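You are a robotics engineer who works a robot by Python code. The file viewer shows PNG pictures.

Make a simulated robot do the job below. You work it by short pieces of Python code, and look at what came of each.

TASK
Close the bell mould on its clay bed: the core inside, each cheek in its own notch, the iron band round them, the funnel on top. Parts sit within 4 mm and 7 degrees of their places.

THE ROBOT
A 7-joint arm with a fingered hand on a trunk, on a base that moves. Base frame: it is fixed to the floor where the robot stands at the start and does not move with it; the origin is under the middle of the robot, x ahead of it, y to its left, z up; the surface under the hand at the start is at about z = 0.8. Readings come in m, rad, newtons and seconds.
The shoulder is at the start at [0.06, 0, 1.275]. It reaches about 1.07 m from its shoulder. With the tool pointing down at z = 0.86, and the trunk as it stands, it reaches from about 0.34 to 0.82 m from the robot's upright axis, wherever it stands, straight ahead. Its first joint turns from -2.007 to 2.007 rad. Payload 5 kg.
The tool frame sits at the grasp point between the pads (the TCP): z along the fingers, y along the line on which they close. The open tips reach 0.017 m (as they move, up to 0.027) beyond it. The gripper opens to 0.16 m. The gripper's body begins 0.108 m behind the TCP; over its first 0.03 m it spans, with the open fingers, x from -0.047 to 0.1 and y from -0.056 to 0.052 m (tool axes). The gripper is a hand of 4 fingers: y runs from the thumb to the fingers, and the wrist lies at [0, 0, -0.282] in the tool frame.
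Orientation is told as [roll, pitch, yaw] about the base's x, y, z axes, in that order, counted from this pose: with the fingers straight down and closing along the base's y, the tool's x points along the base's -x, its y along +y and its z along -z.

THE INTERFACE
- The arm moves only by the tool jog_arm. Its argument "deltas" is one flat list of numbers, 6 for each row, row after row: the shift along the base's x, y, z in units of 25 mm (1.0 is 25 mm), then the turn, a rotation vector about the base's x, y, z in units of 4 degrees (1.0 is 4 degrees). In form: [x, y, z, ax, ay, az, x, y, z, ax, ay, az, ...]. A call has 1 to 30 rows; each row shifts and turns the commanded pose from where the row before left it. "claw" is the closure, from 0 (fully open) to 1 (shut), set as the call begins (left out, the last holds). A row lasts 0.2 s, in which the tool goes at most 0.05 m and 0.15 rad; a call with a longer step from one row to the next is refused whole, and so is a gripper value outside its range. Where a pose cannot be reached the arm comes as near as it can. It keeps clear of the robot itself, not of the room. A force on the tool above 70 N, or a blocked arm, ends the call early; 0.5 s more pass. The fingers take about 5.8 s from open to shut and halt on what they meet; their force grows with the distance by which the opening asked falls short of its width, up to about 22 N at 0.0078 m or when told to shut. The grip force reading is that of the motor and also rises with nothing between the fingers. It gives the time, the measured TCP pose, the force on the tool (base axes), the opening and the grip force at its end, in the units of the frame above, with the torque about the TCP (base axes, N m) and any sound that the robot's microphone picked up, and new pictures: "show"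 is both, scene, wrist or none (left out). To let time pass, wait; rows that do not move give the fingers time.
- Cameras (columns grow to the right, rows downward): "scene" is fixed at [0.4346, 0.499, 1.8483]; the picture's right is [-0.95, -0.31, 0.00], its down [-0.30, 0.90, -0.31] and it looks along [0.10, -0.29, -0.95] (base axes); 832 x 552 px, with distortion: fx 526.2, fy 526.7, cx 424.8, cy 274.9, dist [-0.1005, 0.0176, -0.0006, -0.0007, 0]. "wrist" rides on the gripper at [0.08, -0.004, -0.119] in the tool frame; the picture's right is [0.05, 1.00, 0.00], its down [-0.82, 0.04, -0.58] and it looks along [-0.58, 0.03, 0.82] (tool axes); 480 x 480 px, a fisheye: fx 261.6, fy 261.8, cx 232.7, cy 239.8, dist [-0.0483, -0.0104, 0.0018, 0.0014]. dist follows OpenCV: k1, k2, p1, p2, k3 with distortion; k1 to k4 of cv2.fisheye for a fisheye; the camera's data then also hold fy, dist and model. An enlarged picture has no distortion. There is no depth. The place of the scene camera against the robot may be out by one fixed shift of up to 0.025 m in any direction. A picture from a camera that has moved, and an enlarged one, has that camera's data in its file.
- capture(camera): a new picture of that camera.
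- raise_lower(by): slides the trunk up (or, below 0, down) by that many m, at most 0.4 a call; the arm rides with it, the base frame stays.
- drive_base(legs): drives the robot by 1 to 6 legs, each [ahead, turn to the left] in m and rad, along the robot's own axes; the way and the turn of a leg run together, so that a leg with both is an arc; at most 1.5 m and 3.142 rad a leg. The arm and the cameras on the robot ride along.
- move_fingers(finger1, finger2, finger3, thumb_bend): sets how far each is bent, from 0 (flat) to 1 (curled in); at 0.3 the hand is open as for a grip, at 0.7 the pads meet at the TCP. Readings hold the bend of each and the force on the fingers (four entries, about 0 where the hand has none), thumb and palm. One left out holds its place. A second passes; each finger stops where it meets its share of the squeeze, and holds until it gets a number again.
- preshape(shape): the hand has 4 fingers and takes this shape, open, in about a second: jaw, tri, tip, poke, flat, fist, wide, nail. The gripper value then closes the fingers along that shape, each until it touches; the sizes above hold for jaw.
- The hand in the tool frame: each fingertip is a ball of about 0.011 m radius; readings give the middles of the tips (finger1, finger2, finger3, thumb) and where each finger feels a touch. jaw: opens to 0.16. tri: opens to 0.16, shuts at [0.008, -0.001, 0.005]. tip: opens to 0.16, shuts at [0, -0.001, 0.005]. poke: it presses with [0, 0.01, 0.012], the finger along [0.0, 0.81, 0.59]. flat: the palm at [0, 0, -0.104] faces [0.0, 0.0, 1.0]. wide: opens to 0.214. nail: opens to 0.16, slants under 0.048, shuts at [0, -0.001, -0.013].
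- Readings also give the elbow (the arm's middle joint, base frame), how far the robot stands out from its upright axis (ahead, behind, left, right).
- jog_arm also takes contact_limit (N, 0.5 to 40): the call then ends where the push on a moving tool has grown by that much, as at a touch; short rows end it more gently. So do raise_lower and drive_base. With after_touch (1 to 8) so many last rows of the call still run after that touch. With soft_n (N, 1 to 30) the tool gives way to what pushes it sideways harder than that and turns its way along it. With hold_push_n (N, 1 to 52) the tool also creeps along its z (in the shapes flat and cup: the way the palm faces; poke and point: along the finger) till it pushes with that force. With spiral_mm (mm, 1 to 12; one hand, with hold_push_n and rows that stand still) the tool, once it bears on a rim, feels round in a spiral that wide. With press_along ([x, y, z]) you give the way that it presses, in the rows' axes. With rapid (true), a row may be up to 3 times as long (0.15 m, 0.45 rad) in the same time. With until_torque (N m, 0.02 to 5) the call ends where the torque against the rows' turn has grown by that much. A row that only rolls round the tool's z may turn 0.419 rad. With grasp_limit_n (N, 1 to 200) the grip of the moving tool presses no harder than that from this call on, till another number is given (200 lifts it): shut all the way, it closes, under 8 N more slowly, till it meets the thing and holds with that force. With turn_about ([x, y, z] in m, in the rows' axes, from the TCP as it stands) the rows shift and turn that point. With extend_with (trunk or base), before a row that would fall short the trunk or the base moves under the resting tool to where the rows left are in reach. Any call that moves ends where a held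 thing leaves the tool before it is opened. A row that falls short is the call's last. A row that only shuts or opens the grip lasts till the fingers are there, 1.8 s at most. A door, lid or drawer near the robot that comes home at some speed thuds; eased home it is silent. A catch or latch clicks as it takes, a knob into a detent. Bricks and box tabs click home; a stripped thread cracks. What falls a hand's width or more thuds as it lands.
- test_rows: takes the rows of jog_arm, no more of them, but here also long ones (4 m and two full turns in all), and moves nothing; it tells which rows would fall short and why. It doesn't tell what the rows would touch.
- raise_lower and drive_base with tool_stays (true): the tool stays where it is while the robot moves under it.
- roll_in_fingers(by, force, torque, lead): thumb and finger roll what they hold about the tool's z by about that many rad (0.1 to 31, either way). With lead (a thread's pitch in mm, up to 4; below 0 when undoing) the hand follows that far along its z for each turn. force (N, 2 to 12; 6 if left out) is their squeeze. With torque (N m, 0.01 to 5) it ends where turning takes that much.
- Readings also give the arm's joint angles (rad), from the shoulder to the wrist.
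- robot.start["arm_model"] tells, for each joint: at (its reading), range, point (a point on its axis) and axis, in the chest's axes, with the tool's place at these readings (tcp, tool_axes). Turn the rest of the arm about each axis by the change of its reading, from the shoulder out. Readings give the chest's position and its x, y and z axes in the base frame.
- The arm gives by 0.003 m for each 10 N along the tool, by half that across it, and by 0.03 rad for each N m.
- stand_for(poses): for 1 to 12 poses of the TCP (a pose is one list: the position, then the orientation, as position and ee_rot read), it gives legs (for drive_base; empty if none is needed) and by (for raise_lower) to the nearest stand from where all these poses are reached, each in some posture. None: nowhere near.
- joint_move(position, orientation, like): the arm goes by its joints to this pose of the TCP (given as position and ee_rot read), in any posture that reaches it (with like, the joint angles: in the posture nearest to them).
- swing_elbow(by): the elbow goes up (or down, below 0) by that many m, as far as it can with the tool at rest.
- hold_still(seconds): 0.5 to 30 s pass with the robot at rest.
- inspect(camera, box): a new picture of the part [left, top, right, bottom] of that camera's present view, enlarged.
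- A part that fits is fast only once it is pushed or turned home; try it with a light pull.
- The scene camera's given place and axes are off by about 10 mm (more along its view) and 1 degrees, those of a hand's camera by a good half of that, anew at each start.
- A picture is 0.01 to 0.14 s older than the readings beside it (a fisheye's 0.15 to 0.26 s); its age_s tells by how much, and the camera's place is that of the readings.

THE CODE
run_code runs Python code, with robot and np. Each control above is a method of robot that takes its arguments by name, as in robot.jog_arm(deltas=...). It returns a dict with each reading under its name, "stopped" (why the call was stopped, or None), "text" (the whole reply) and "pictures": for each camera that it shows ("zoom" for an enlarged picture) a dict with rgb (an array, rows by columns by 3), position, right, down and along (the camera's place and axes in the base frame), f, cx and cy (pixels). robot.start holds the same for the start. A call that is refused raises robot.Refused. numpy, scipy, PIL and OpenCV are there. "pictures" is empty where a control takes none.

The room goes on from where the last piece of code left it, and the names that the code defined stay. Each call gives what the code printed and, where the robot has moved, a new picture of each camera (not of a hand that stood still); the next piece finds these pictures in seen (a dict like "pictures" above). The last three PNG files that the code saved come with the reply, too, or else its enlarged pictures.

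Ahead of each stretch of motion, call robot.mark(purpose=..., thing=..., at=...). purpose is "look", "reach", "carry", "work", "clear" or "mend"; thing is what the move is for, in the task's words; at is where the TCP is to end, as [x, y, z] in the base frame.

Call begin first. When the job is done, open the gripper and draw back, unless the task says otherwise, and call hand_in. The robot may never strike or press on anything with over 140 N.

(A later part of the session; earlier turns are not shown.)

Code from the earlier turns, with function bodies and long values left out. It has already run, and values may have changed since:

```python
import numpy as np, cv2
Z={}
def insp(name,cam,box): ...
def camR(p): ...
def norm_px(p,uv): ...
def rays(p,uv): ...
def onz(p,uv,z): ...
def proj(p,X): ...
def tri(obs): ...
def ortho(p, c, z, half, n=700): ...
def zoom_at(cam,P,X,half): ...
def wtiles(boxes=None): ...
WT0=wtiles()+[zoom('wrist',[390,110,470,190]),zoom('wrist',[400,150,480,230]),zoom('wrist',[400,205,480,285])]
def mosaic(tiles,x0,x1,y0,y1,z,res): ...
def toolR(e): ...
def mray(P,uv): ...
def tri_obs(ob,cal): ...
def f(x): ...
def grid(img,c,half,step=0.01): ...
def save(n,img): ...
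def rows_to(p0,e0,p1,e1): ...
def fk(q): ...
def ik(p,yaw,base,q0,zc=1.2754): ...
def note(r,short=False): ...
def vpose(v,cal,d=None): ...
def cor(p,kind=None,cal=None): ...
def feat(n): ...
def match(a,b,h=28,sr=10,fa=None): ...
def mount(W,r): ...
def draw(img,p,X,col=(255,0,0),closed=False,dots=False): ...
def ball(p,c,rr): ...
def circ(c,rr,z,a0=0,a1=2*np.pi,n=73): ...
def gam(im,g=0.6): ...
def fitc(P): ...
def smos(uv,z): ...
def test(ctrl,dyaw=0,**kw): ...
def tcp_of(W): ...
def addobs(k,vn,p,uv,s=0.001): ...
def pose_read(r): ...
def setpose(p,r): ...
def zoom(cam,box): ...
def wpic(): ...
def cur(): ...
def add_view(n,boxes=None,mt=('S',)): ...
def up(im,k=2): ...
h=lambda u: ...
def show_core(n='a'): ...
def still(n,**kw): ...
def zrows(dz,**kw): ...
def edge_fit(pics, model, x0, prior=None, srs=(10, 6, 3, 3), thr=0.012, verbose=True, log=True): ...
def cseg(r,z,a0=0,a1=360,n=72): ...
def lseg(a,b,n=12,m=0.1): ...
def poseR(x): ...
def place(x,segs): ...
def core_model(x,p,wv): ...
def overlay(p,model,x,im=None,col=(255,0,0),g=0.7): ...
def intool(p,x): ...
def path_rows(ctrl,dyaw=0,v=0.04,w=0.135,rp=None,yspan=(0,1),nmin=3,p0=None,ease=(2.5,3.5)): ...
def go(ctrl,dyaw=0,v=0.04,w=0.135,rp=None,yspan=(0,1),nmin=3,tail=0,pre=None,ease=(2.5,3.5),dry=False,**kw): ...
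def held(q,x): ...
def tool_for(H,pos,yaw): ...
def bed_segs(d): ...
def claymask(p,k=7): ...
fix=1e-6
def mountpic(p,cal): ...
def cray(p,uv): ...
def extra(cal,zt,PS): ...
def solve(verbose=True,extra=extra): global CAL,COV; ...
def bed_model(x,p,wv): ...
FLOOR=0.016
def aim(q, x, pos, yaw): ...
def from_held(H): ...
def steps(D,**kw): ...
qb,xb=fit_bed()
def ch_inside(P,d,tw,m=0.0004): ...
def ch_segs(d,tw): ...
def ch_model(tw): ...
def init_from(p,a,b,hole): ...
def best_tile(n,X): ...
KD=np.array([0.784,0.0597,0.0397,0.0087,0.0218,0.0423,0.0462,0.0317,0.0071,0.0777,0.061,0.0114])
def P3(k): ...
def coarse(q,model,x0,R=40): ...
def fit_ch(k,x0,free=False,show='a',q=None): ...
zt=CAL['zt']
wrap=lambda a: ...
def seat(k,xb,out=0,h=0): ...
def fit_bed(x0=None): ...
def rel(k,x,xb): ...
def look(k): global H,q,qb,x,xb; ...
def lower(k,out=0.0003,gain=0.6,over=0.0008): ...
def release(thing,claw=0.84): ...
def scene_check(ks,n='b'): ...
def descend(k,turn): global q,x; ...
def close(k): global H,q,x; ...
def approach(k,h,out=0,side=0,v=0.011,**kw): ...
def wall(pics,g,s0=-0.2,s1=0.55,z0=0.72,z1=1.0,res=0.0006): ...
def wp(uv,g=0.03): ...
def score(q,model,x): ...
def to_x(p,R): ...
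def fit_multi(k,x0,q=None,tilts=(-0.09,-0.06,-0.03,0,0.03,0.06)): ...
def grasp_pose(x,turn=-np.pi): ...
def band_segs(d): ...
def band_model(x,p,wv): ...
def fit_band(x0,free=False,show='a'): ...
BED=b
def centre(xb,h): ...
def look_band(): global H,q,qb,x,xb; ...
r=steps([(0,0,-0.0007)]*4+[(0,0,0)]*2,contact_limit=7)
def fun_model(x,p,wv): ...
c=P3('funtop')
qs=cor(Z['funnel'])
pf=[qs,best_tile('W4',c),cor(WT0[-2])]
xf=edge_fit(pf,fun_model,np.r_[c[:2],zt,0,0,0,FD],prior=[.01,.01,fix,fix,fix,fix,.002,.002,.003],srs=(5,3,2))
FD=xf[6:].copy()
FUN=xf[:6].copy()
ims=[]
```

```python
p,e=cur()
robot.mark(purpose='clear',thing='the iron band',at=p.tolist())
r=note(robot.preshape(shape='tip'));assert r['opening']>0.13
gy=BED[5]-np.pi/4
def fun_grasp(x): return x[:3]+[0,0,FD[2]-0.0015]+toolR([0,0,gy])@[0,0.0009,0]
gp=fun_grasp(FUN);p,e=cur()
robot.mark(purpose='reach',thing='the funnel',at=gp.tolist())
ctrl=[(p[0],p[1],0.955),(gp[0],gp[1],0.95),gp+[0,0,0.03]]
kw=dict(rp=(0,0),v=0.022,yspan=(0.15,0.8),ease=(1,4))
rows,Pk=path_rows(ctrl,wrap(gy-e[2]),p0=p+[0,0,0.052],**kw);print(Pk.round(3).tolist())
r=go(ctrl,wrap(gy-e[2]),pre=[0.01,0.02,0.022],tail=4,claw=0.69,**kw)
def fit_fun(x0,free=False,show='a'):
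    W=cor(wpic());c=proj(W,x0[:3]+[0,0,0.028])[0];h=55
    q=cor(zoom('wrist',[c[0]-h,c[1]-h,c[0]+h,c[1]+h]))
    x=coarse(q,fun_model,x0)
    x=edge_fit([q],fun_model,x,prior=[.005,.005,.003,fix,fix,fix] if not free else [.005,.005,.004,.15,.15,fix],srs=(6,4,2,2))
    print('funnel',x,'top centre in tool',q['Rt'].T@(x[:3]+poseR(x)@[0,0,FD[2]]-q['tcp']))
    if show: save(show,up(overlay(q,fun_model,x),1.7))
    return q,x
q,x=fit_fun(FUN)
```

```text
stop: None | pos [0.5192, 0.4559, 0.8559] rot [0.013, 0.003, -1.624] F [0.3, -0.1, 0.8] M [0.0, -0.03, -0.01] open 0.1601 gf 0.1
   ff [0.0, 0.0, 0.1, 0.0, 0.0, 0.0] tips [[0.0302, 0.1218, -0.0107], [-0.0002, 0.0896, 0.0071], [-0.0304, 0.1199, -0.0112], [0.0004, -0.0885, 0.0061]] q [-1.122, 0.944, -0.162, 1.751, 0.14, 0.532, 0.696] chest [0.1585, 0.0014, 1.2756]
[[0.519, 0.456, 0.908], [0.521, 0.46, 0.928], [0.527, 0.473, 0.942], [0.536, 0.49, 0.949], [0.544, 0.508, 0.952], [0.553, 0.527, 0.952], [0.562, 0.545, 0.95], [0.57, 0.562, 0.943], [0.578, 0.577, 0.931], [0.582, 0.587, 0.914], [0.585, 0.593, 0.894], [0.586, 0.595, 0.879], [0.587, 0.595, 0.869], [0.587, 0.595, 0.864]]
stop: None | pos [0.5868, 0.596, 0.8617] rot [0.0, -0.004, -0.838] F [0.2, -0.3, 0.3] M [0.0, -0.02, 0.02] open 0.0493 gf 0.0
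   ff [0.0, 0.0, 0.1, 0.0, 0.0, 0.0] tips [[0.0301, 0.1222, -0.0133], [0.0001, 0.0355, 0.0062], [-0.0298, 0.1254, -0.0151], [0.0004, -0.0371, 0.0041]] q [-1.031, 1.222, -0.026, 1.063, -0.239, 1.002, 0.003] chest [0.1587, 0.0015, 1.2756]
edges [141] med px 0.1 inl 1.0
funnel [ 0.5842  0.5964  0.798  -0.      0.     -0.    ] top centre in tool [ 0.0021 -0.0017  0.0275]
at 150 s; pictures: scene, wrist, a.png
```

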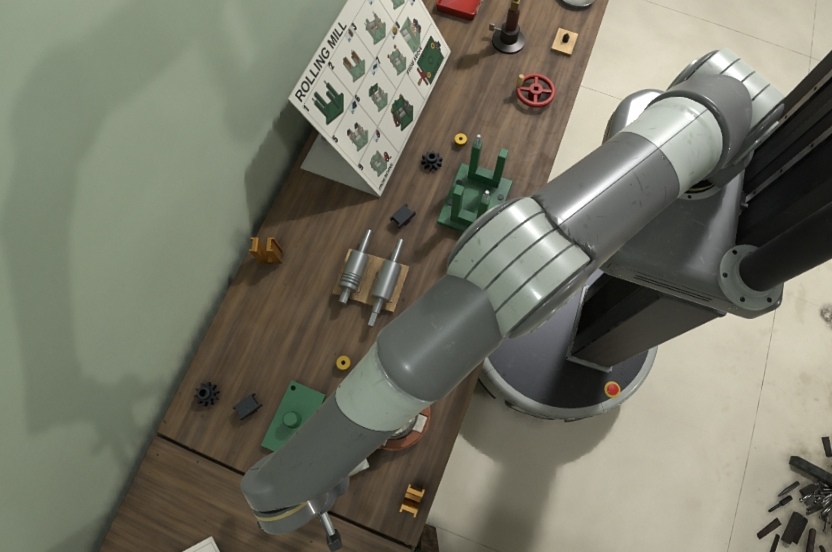

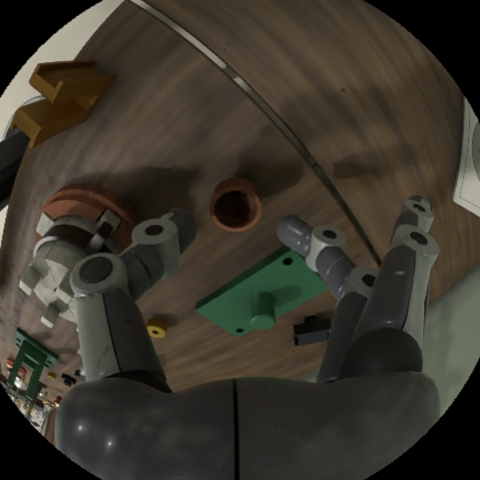

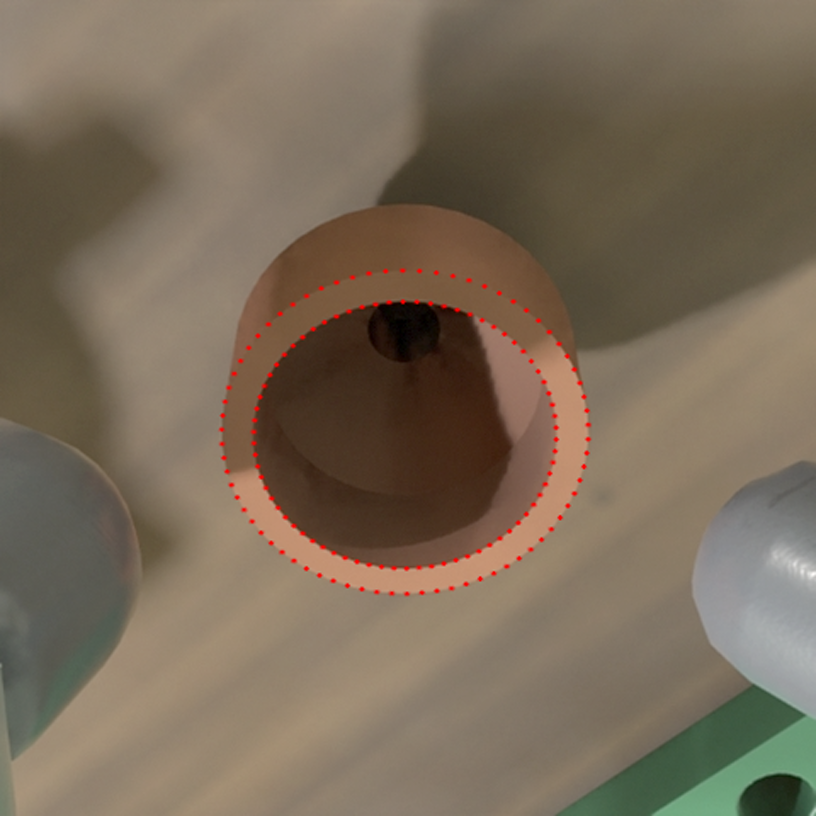

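```python
def fun_model(x,p,wv):
    d=x[6:] if len(x)>6 else FD
    P,D=place(x,[cseg(d[0],d[2]),cseg(d[1],d[2]),cseg(d[0],d[3]),cseg(d[1],d[4]),cseg(d[5],d[6],n=24)]);vis=np.ones(len(P),bool)
    if wv:
        R=poseR(x);L=(P-x[:3])@R;c=(p['position']-x[:3])@R;v=c-L
        vis[144:216]=((L[144:216,:2]*v[144:216,:2]).sum(1)/d[0]/np.linalg.norm(v[144:216],axis=1))>0.12
        T=L[216:]+v[216:]*((d[2]-L[216:,2])/v[216:,2])[:,None];vis[216:]=np.hypot(T[:,0],T[:,1])<d[1]-0.001
    return P,D,vis
x0=np.r_[x,FD[:3],0.021,0.021,0.004,0.009]
xx=edge_fit([q],fun_model,x0,prior=[1e-5]*3+[fix]*3+[1e-5]*3+[.003,.003,.001,.003],srs=(6,4,2,2),thr=0.006);print(xx)
save('b',up(overlay(q,fun_model,xx),1.7));FD=xx[6:].copy()
gp=x[:3]+[0,0,FD[2]-0.0006]+toolR([0,0,gy])@[-0.0004,0.0009,0];p,e=cur()
r=go([gp+[0,0,0.014],gp],wrap(gy-e[2]),rp=(0,0),v=0.01,tail=2)
q,x=fit_fun(x)
```

```text
edges [212] med px 0.1 inl 0.97
[ 0.5842  0.5964  0.798  -0.      0.     -0.      0.018   0.0148  0.0362  0.0202  0.0213  0.0039  0.0111]
stop: None | pos [0.5855, 0.596, 0.8324] rot [0.003, 0.003, -0.828] F [-0.3, -0.2, -0.3] M [0.0, -0.02, 0.01] open 0.0493 gf 0.1
   ff [0.0, 0.0, 0.1, 0.0, 0.0, 0.0] tips [[0.03, 0.1255, -0.0152], [0.0001, 0.0355, 0.0062], [-0.0298, 0.1254, -0.0151], [0.0004, -0.0371, 0.0041]] q [-1.028, 1.272, -0.017, 1.038, -0.23, 0.963, 0.007] chest [0.1586, 0.0015, 1.2756]
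edges [203] med px 0.16 inl 0.94
funnel [ 0.5849  0.5964  0.7978  0.     -0.      0.    ] top centre in tool [ 0.0008 -0.0002 -0.0016]
at 152 s; pictures: scene, wrist, b.png, a.png
```

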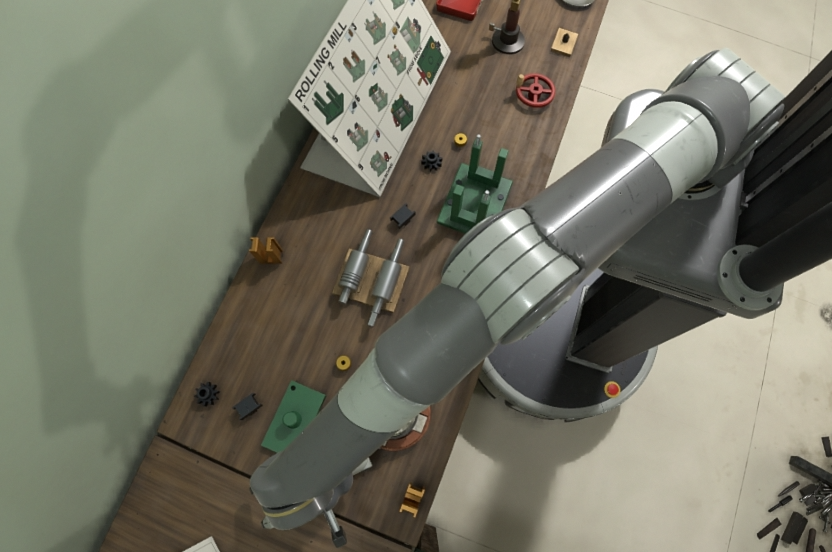

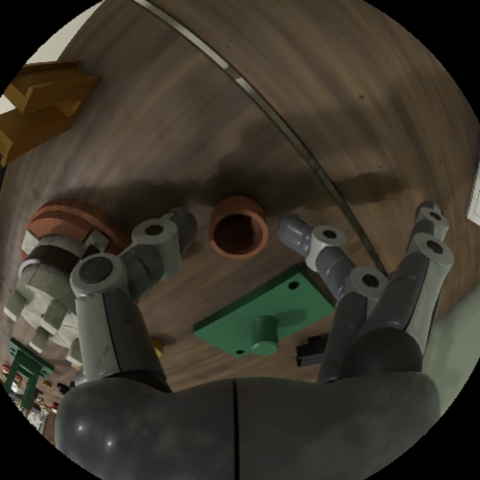

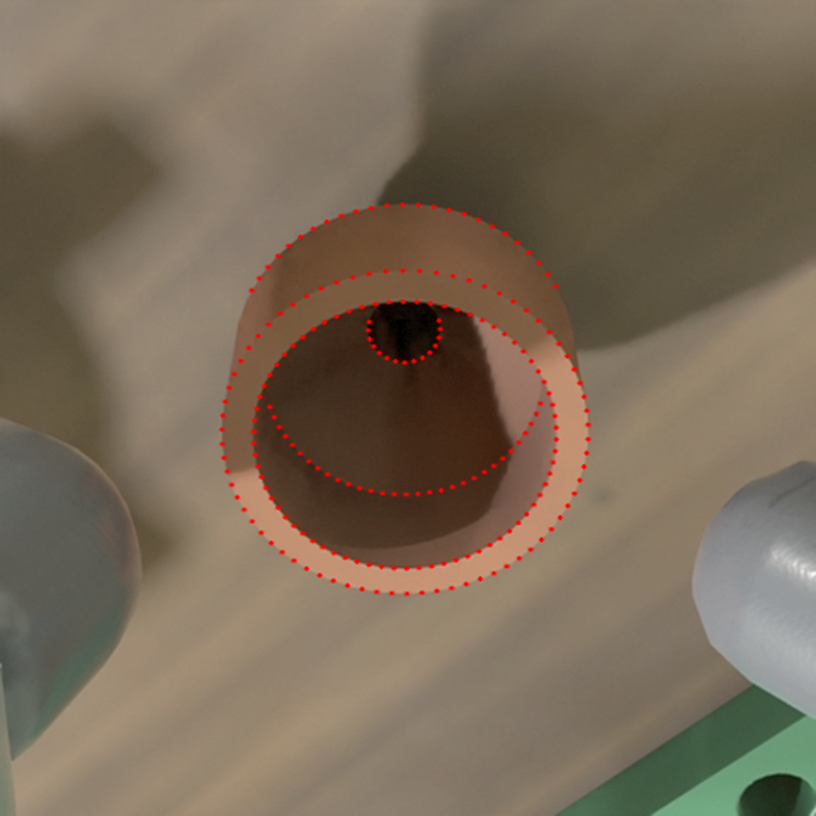

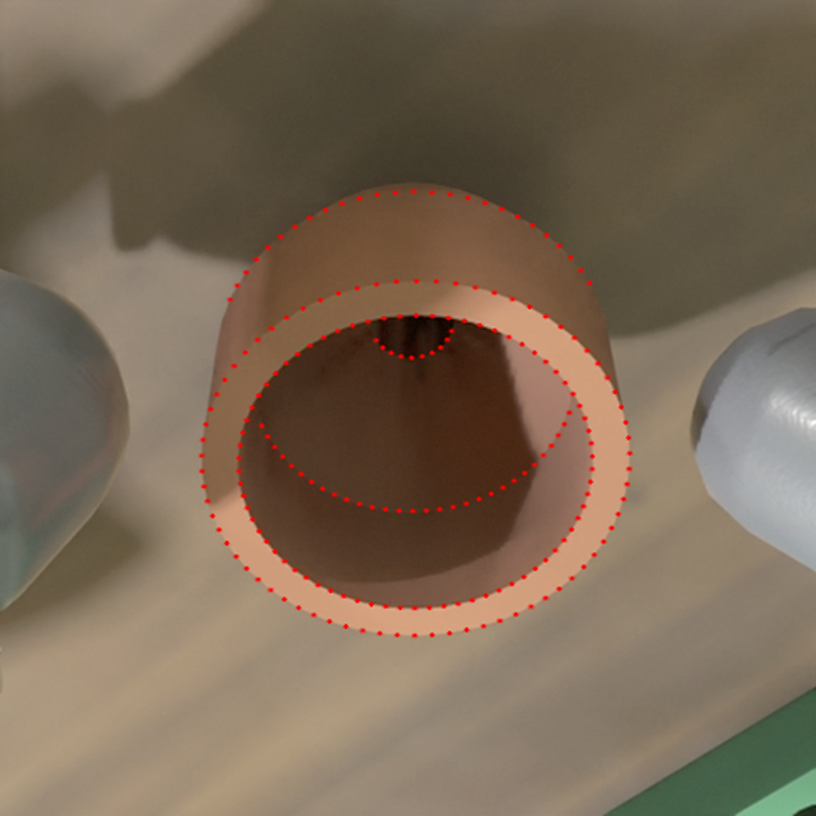

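```python
r=zrows([0.0007]+[0]*9,claw=1.0,grasp_limit_n=8);print(r.get('touch'),r.get('mean force'))
q,x=fit_fun(x,free=True,show='b');H=held(q,x)
assert r['gripper_force']>5 and 0.03<r['opening']<0.039 and np.abs(x[3:5]).max()<0.12
TOP=FLOOR+KD[1]
robot.mark(purpose='carry',thing='the funnel',at=tool_for(H,centre(BED,TOP-0.008),0)[0].tolist())
r=zrows([0.002,0.004,0.006,0.006,0.003,0,0]);print(r.get('touch'),r.get('mean force'))
q,x=fit_fun(from_held(H),free=True)
```

```text
stop: None | pos [0.5862, 0.5954, 0.8353] rot [0.003, 0.003, -0.828] F [1.3, 0.8, 1.1] M [0.0, -0.04, -0.01] open 0.0315 gf 7.9
   ff [0.0, 7.5, 0.0, 0.0, 7.4, 0.0] tips [[0.0303, 0.0946, 0.0049], [-0.0002, 0.0247, 0.006], [-0.0295, 0.0989, 0.0027], [0.0002, -0.0293, 0.0038]] q [-1.026, 1.271, -0.017, 1.04, -0.23, 0.963, 0.005] chest [0.1587, 0.0015, 1.2756]
[None, [0.0018, 0.0169, 0.0053], None, [0.0, -0.0172, 0.0034]] [0.06, -0.17, 0.02]
edges [197] med px 0.14 inl 0.95
funnel [ 0.5851  0.5956  0.7995 -0.0007 -0.0023  0.    ] top centre in tool [ 0.001  -0.0007 -0.0004]
stop: None | pos [0.5861, 0.5938, 0.857] rot [0.003, 0.003, -0.828] F [1.0, -0.1, -0.8] M [-0.02, 0.01, 0.02] open 0.0315 gf 8.2
   ff [0.0, 7.3, 0.1, 0.0, 7.4, 0.0] tips [[0.0303, 0.0946, 0.0049], [-0.0002, 0.0247, 0.006], [-0.0295, 0.0989, 0.0027], [0.0002, -0.0293, 0.0038]] q [-1.026, 1.223, -0.017, 1.075, -0.236, 0.981, -0.002] chest [0.1588, 0.0016, 1.2756]
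[None, [0.0006, 0.0174, 0.0065], None, [0.0004, -0.0182, 0.0036]] [-0.36, 0.17, -0.06]
edges [199] med px 0.16 inl 0.95
funnel [ 0.585   0.5939  0.8211 -0.0016 -0.0024  0.    ] top centre in tool [ 0.0009 -0.0007 -0.0003]
at 156 s; pictures: scene, wrist, b.png, a.png
```

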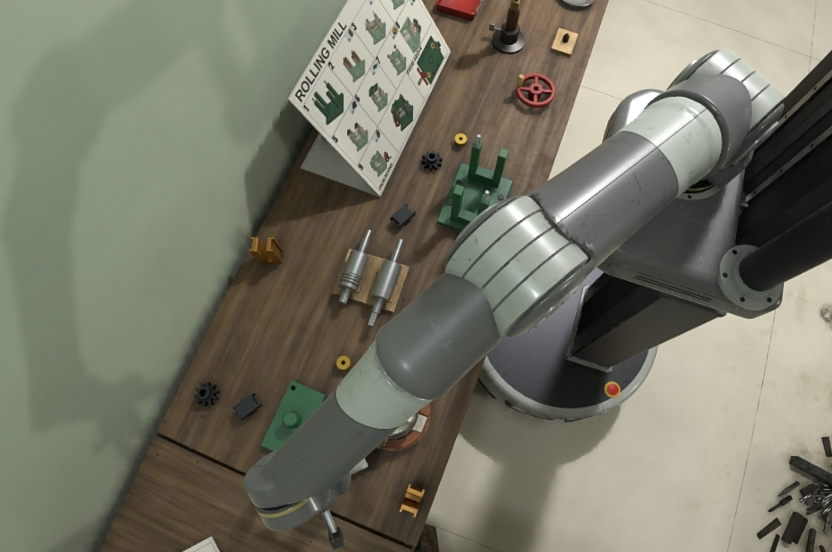

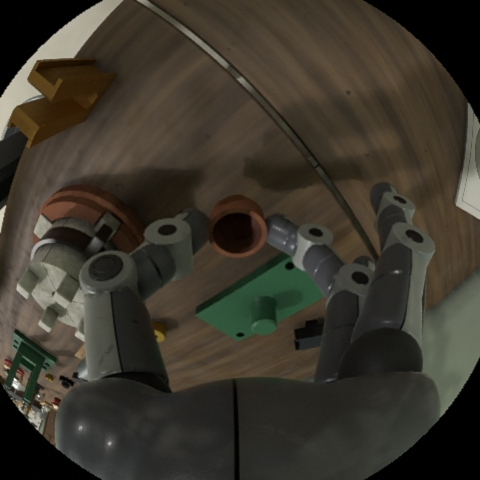

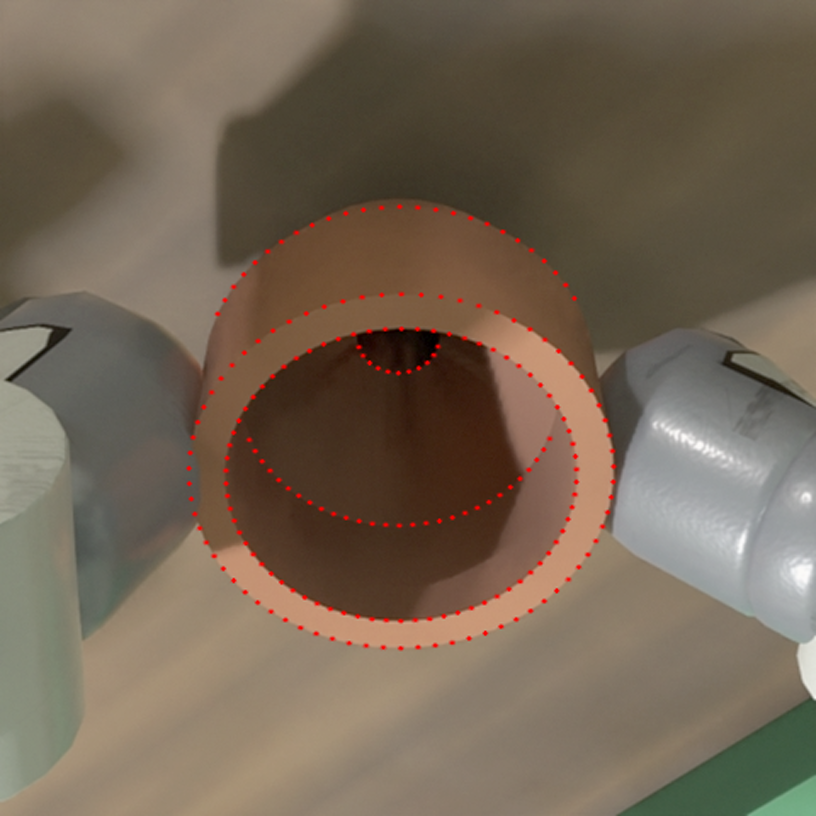

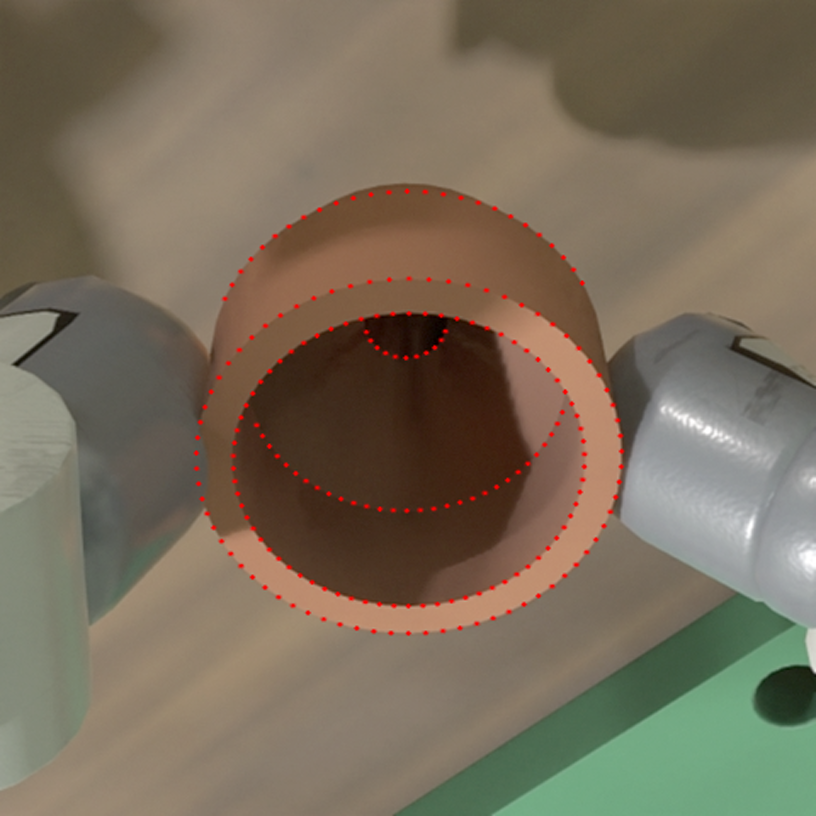

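```python
H=held(q,x);tp,te=tool_for(H,centre(BED,TOP+0.036),x[5]);p,e=cur()
r=go([(p[0],p[1],0.965),(tp[0]+0.012,tp[1]+0.025,0.965),tp],wrap(gy-e[2]),rp=te[:2],v=0.028,ease=(3,5),tail=3);print(r.get('touch'))
HR=[0.0092]
def top_model(x,p,wv):
    S=[cseg(x[6] if len(x)>6 else HR[0],0,n=40)]+[cseg(x[7] if len(x)>6 else 0.040,0,90*k+17,90*k+73,14) for k in range(4)]
    P,D=place(x,S);return P,D,np.ones(len(P),bool)
def look_fun():
    global q,x,qb,xb,H
    qb,xb=fit_bed();q,x=fit_fun(from_held(H),free=True,show=None);H=held(q,x)
    im=overlay(qb,bed_model,xb);overlay(qb,top_model,np.r_[centre(xb,TOP),0,0,xb[5]],im=im,col=(0,0,255))
    save('a',np.hstack([up(im,1.6),up(overlay(q,fun_model,x),1.6)]))
    print('spout off mm',((x[:3]-centre(xb,TOP))*1000).round(2),'tilt',np.degrees(x[3:5]).round(2))
look_fun()
c=proj(cor(wpic()),centre(xb,TOP))[0];qt=cor(zoom('wrist',[c[0]-58,c[1]-58,c[0]+58,c[1]+58]))
xt=edge_fit([qt],top_model,np.r_[centre(xb,TOP),0,0,xb[5],0.0092,0.04],prior=[.003,.003,fix,fix,fix,fix,.001,.001],srs=(6,4,2));print(xt,poseR(xb).T@(xt[:3]-xb[:3]))
save('b',up(overlay(qt,top_model,xt,g=1),1.7))
```

```text
stop: None | pos [0.5176, 0.4558, 0.9455] rot [-0.006, 0.005, -0.829] F [-0.5, -0.3, 0.2] M [0.03, 0.0, -0.01] open 0.0315 gf 8.1
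   ff [0.1, 7.5, 0.1, 0.0, 7.4, 0.0] tips [[0.0303, 0.0946, 0.0049], [-0.0002, 0.0247, 0.006], [-0.0295, 0.0989, 0.0027], [0.0002, -0.0293, 0.0038]] q [-0.986, 0.752, 0.0, 1.794, -0.169, 0.695, 0.056] chest [0.1587, 0.0014, 1.2756]
[None, [0.0002, 0.0176, 0.0058], None, [-0.0001, -0.0184, 0.0036]]
edges [105] med px 0.11 inl 0.89
bed here [ 0.5167  0.4542  0.7996 -0.     -0.     -0.0478]
edges [195] med px 0.17 inl 0.96
funnel [ 0.5163  0.4558  0.9096 -0.0054  0.0044 -0.001 ] top centre in tool [ 0.0009 -0.0007 -0.0003]
spout off mm [-0.64  1.16 34.32] tilt [-0.31  0.25]
edges [76] med px 0.32 inl 0.86
[ 0.5171  0.4548  0.8753  0.     -0.     -0.0478  0.0088  0.0398] [0.0004 0.0006 0.0757]
at 159 s; pictures: scene, wrist, a.png, b.png
```

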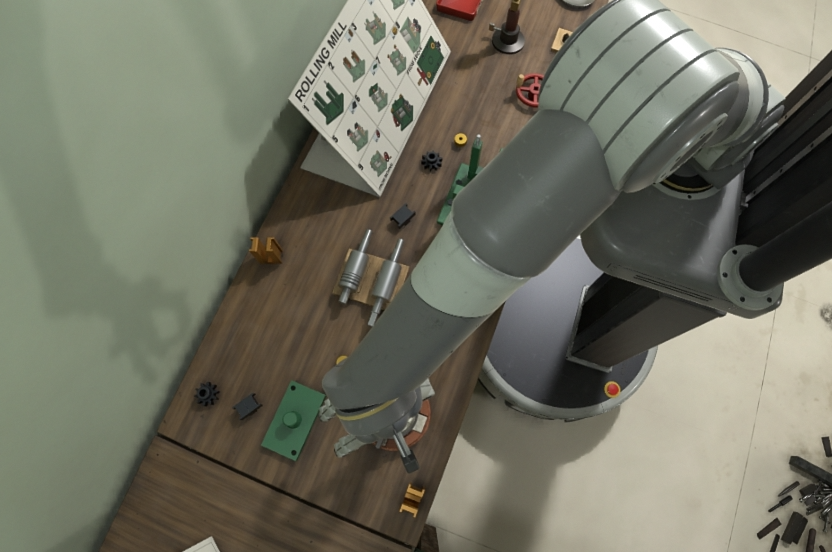

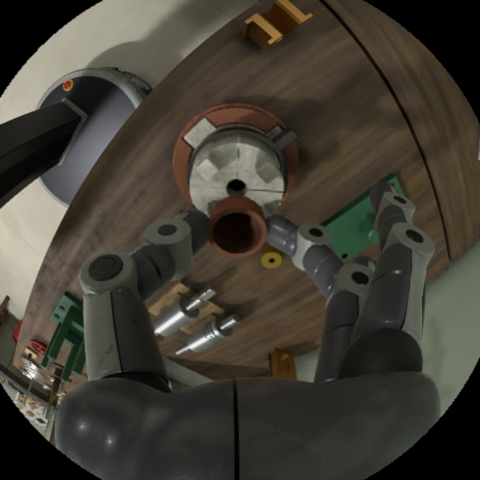

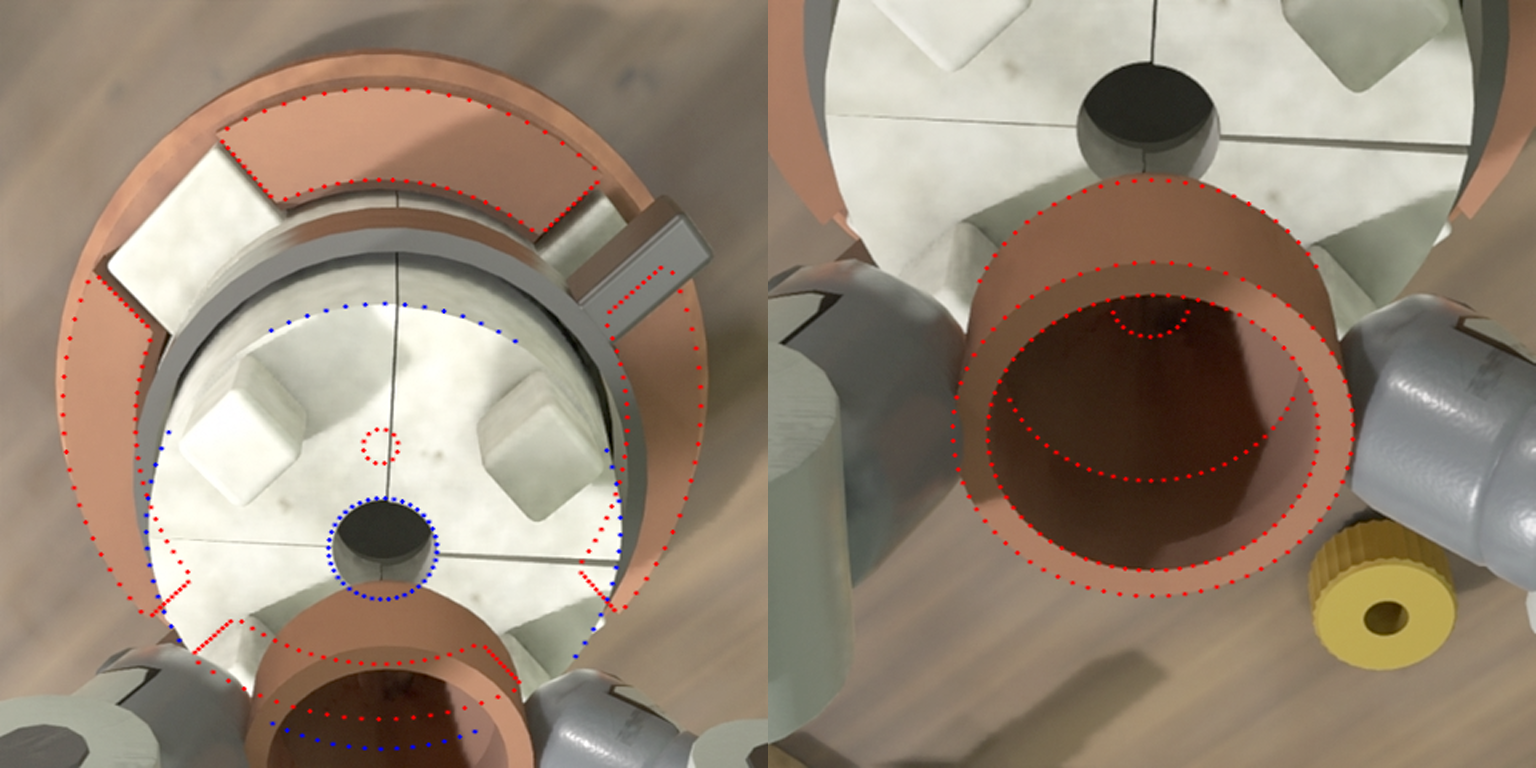

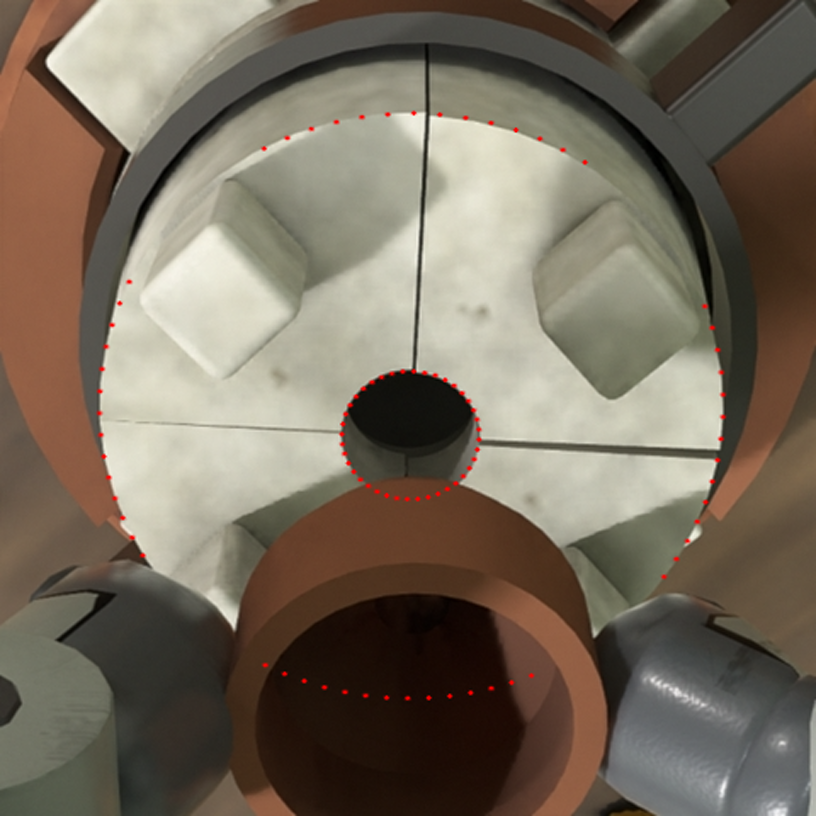

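```python
MC=np.array([0.0004,0.0006]);HR[0]=0.0088
d=x[:3]-centre(xb,TOP+0.0035);p,e=cur()
r=go([p-d*[0.4,0.4,1]],v=0.011,tail=2);look_fun()
```

```text
stop: None | pos [0.5171, 0.4545, 0.914] rot [0.001, 0.011, -0.829] F [-0.1, 0.5, -0.4] M [0.02, -0.01, -0.02] open 0.0315 gf 7.7
   ff [0.0, 7.4, 0.0, 0.0, 7.4, 0.1] tips [[0.0303, 0.0946, 0.0049], [-0.0002, 0.0247, 0.006], [-0.0295, 0.0989, 0.0027], [0.0002, -0.0293, 0.0038]] q [-0.981, 0.81, 0.005, 1.794, -0.15, 0.618, 0.075] chest [0.1586, 0.0013, 1.2756]
edges [101] med px 0.14 inl 0.91
bed here [ 0.5154  0.4535  0.799  -0.     -0.     -0.0478]
edges [200] med px 0.18 inl 0.94
funnel [ 0.5158  0.4548  0.8781  0.0032  0.0043 -0.001 ] top centre in tool [ 0.0009 -0.0007 -0.0002]
spout off mm [-0.04  0.7   3.39] tilt [0.18 0.25]
at 161 s; pictures: scene, wrist, a.png
```

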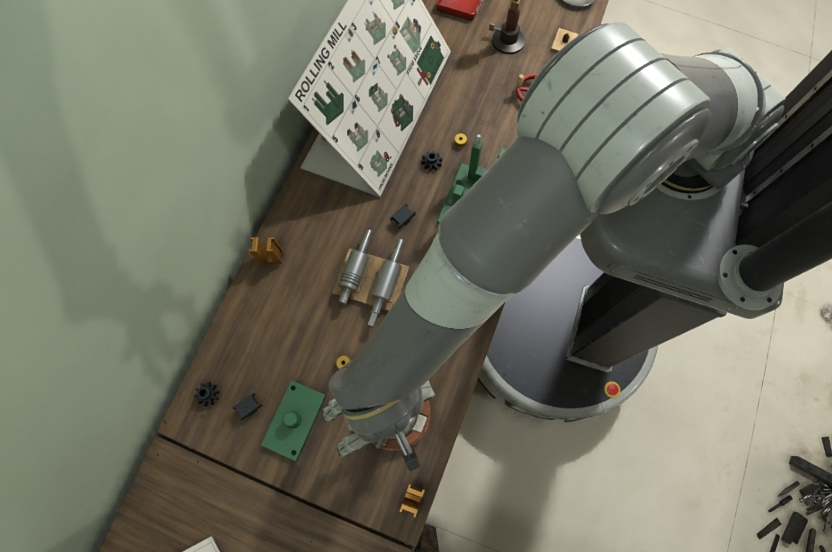

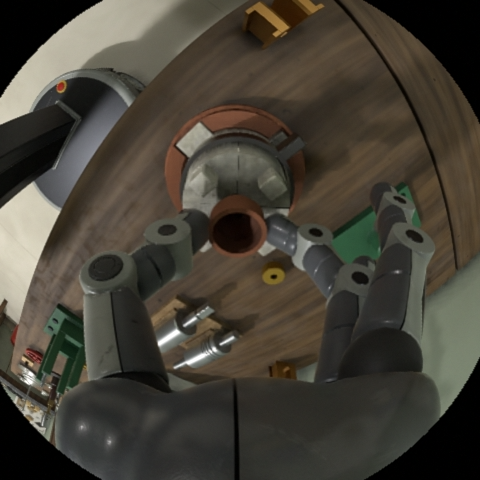

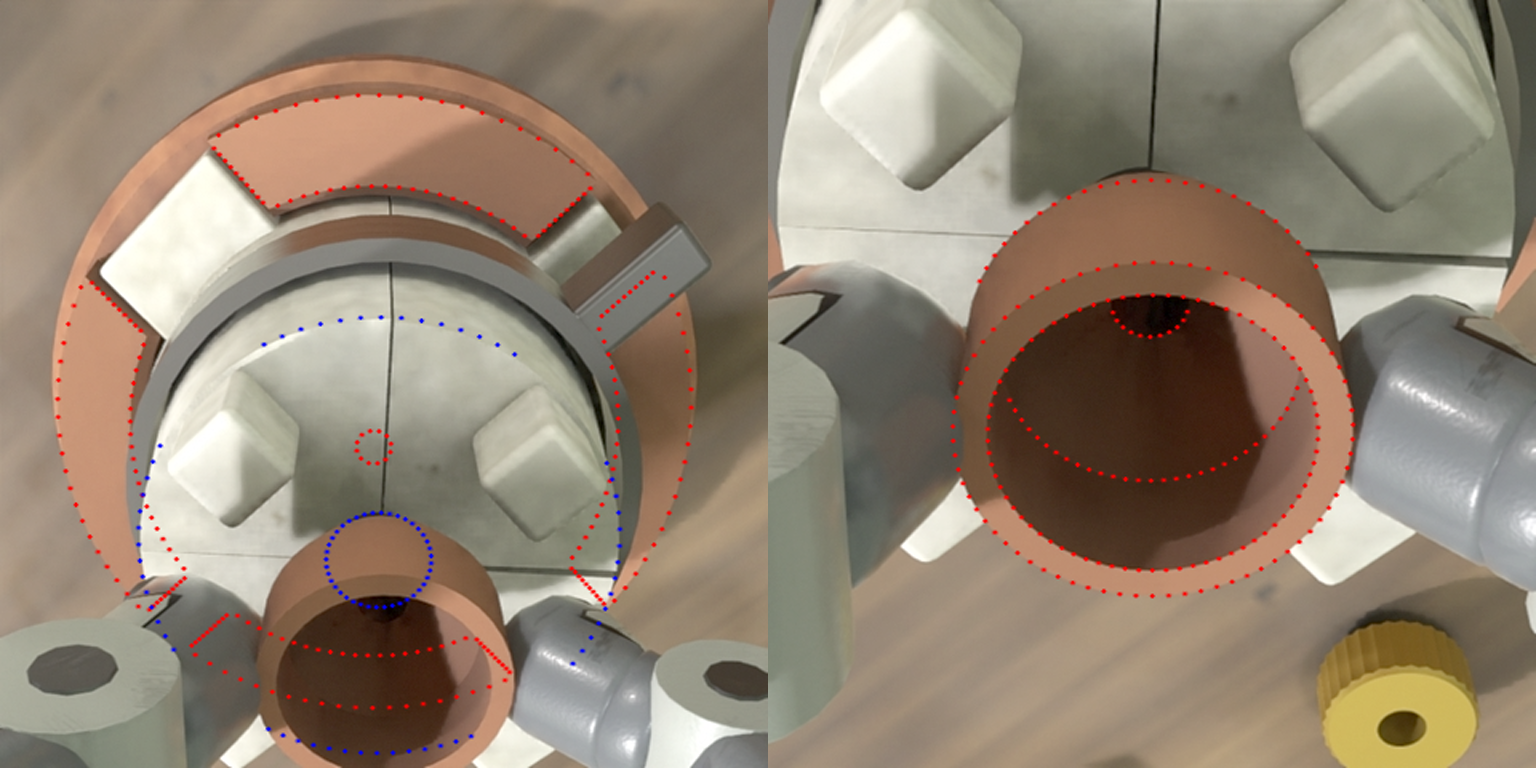

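```python
r=steps([(0,-0.0004,-0.002),(0,0,-0.003),(0,0,-0.003),(0,0,-0.002),(0,0,-0.001),(0,0,-0.001),(0,0,-0.001),(0,0,-0.0007),(0,0,0),(0,0,0)],contact_limit=4);print(r.get('mean force'),r.get('touch'))
look_fun()
```

```text
stop: None | pos [0.5184, 0.4534, 0.8999] rot [0.001, 0.011, -0.829] F [-0.5, 0.3, 0.0] M [-0.05, -0.01, -0.01] open 0.0315 gf 8.3
   ff [0.1, 7.3, 0.0, 0.1, 7.4, 0.0] tips [[0.0303, 0.0946, 0.0049], [-0.0002, 0.0247, 0.006], [-0.0295, 0.0989, 0.0027], [0.0002, -0.0293, 0.0038]] q [-0.977, 0.838, 0.005, 1.787, -0.145, 0.593, 0.08] chest [0.1587, 0.0015, 1.2756]
[-0.09, -0.16, -0.27] [None, [0.0011, 0.0175, 0.0047], None, [0.0004, -0.0177, 0.0026]]
edges [112] med px 0.12 inl 0.9
bed here [ 0.5162  0.4535  0.7982 -0.     -0.     -0.0474]
edges [202] med px 0.18 inl 0.92
funnel [ 0.517   0.4537  0.8641  0.004   0.0049 -0.001 ] top centre in tool [ 0.0009 -0.0007 -0.0003]
spout off mm [ 0.46 -0.39 -9.78] tilt [0.23 0.28]
at 163 s; pictures: scene, wrist, a.png
```

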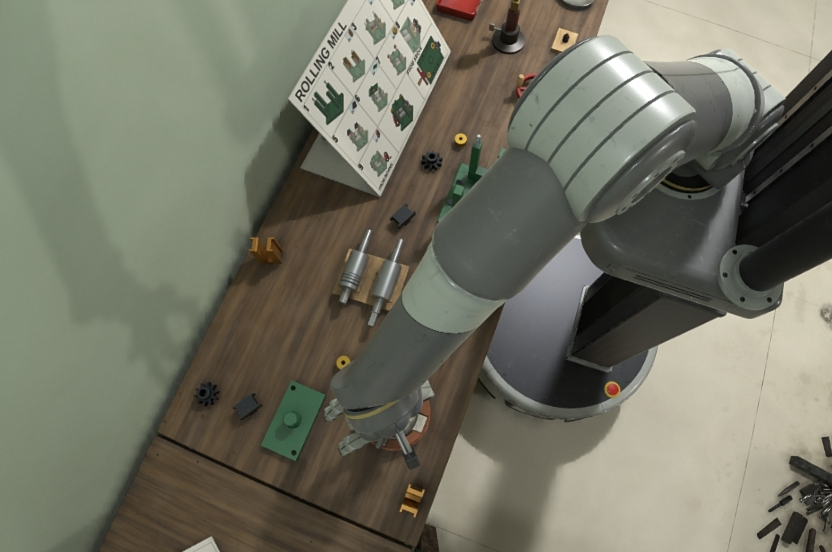

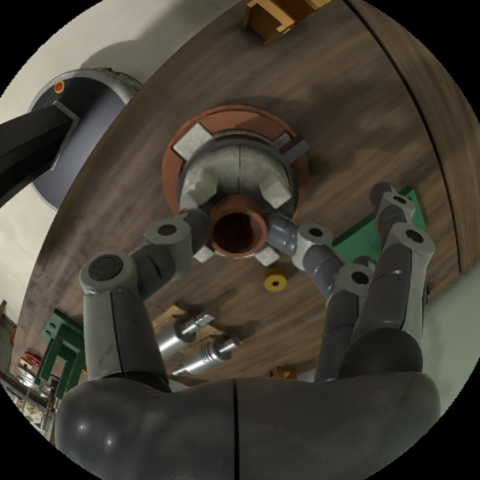

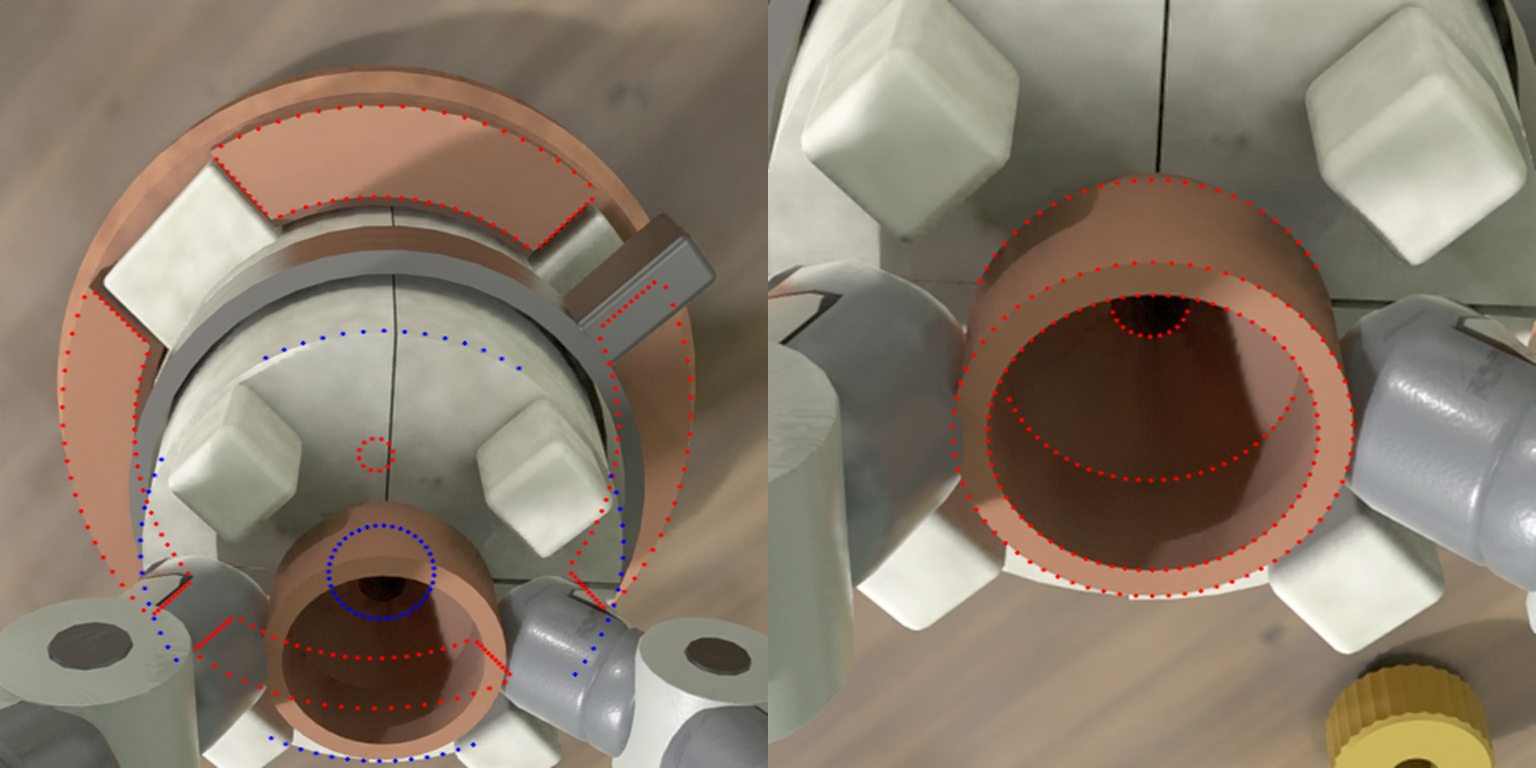

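```python
r=steps([(0,0,-0.0007)]*4+[(0,0,0)]*2,contact_limit=3);print(r.get('mean force'),r.get('touch'))
look_fun()
```

```text
stop: stopped in row 6: the force on the tool changed by as much as was asked; the commanded pose now lies on the row's line, as far along as the tool got | pos [0.5189, 0.4549, 0.9002] rot [0.001, 0.011, -0.829] F [-0.2, -0.6, 0.8] M [-0.03, 0.0, -0.02] open 0.0315 gf 7.8
   ff [0.0, 7.3, 0.0, 0.0, 7.8, 0.0] tips [[0.0303, 0.0946, 0.0049], [-0.0002, 0.0247, 0.006], [-0.0297, 0.0951, 0.0045], [0.0002, -0.0293, 0.0038]] q [-0.977, 0.841, 0.005, 1.784, -0.145, 0.593, 0.082] chest [0.1586, 0.0013, 1.2756]
[0.25, -0.71, 2.72] [None, [0.0008, 0.0169, 0.0066], None, [-0.0005, -0.0181, 0.0037]]
edges [109] med px 0.11 inl 0.9
bed here [ 0.5166  0.4547  0.7995  0.     -0.     -0.0471]
edges [204] med px 0.19 inl 0.93
funnel [ 0.5176  0.4551  0.8646  0.0006  0.0032 -0.001 ] top centre in tool [ 0.0009 -0.0008 -0.0005]
spout off mm [  0.57  -0.2  -10.59] tilt [0.03 0.18]
at 165 s; pictures: scene, wrist, a.png
```

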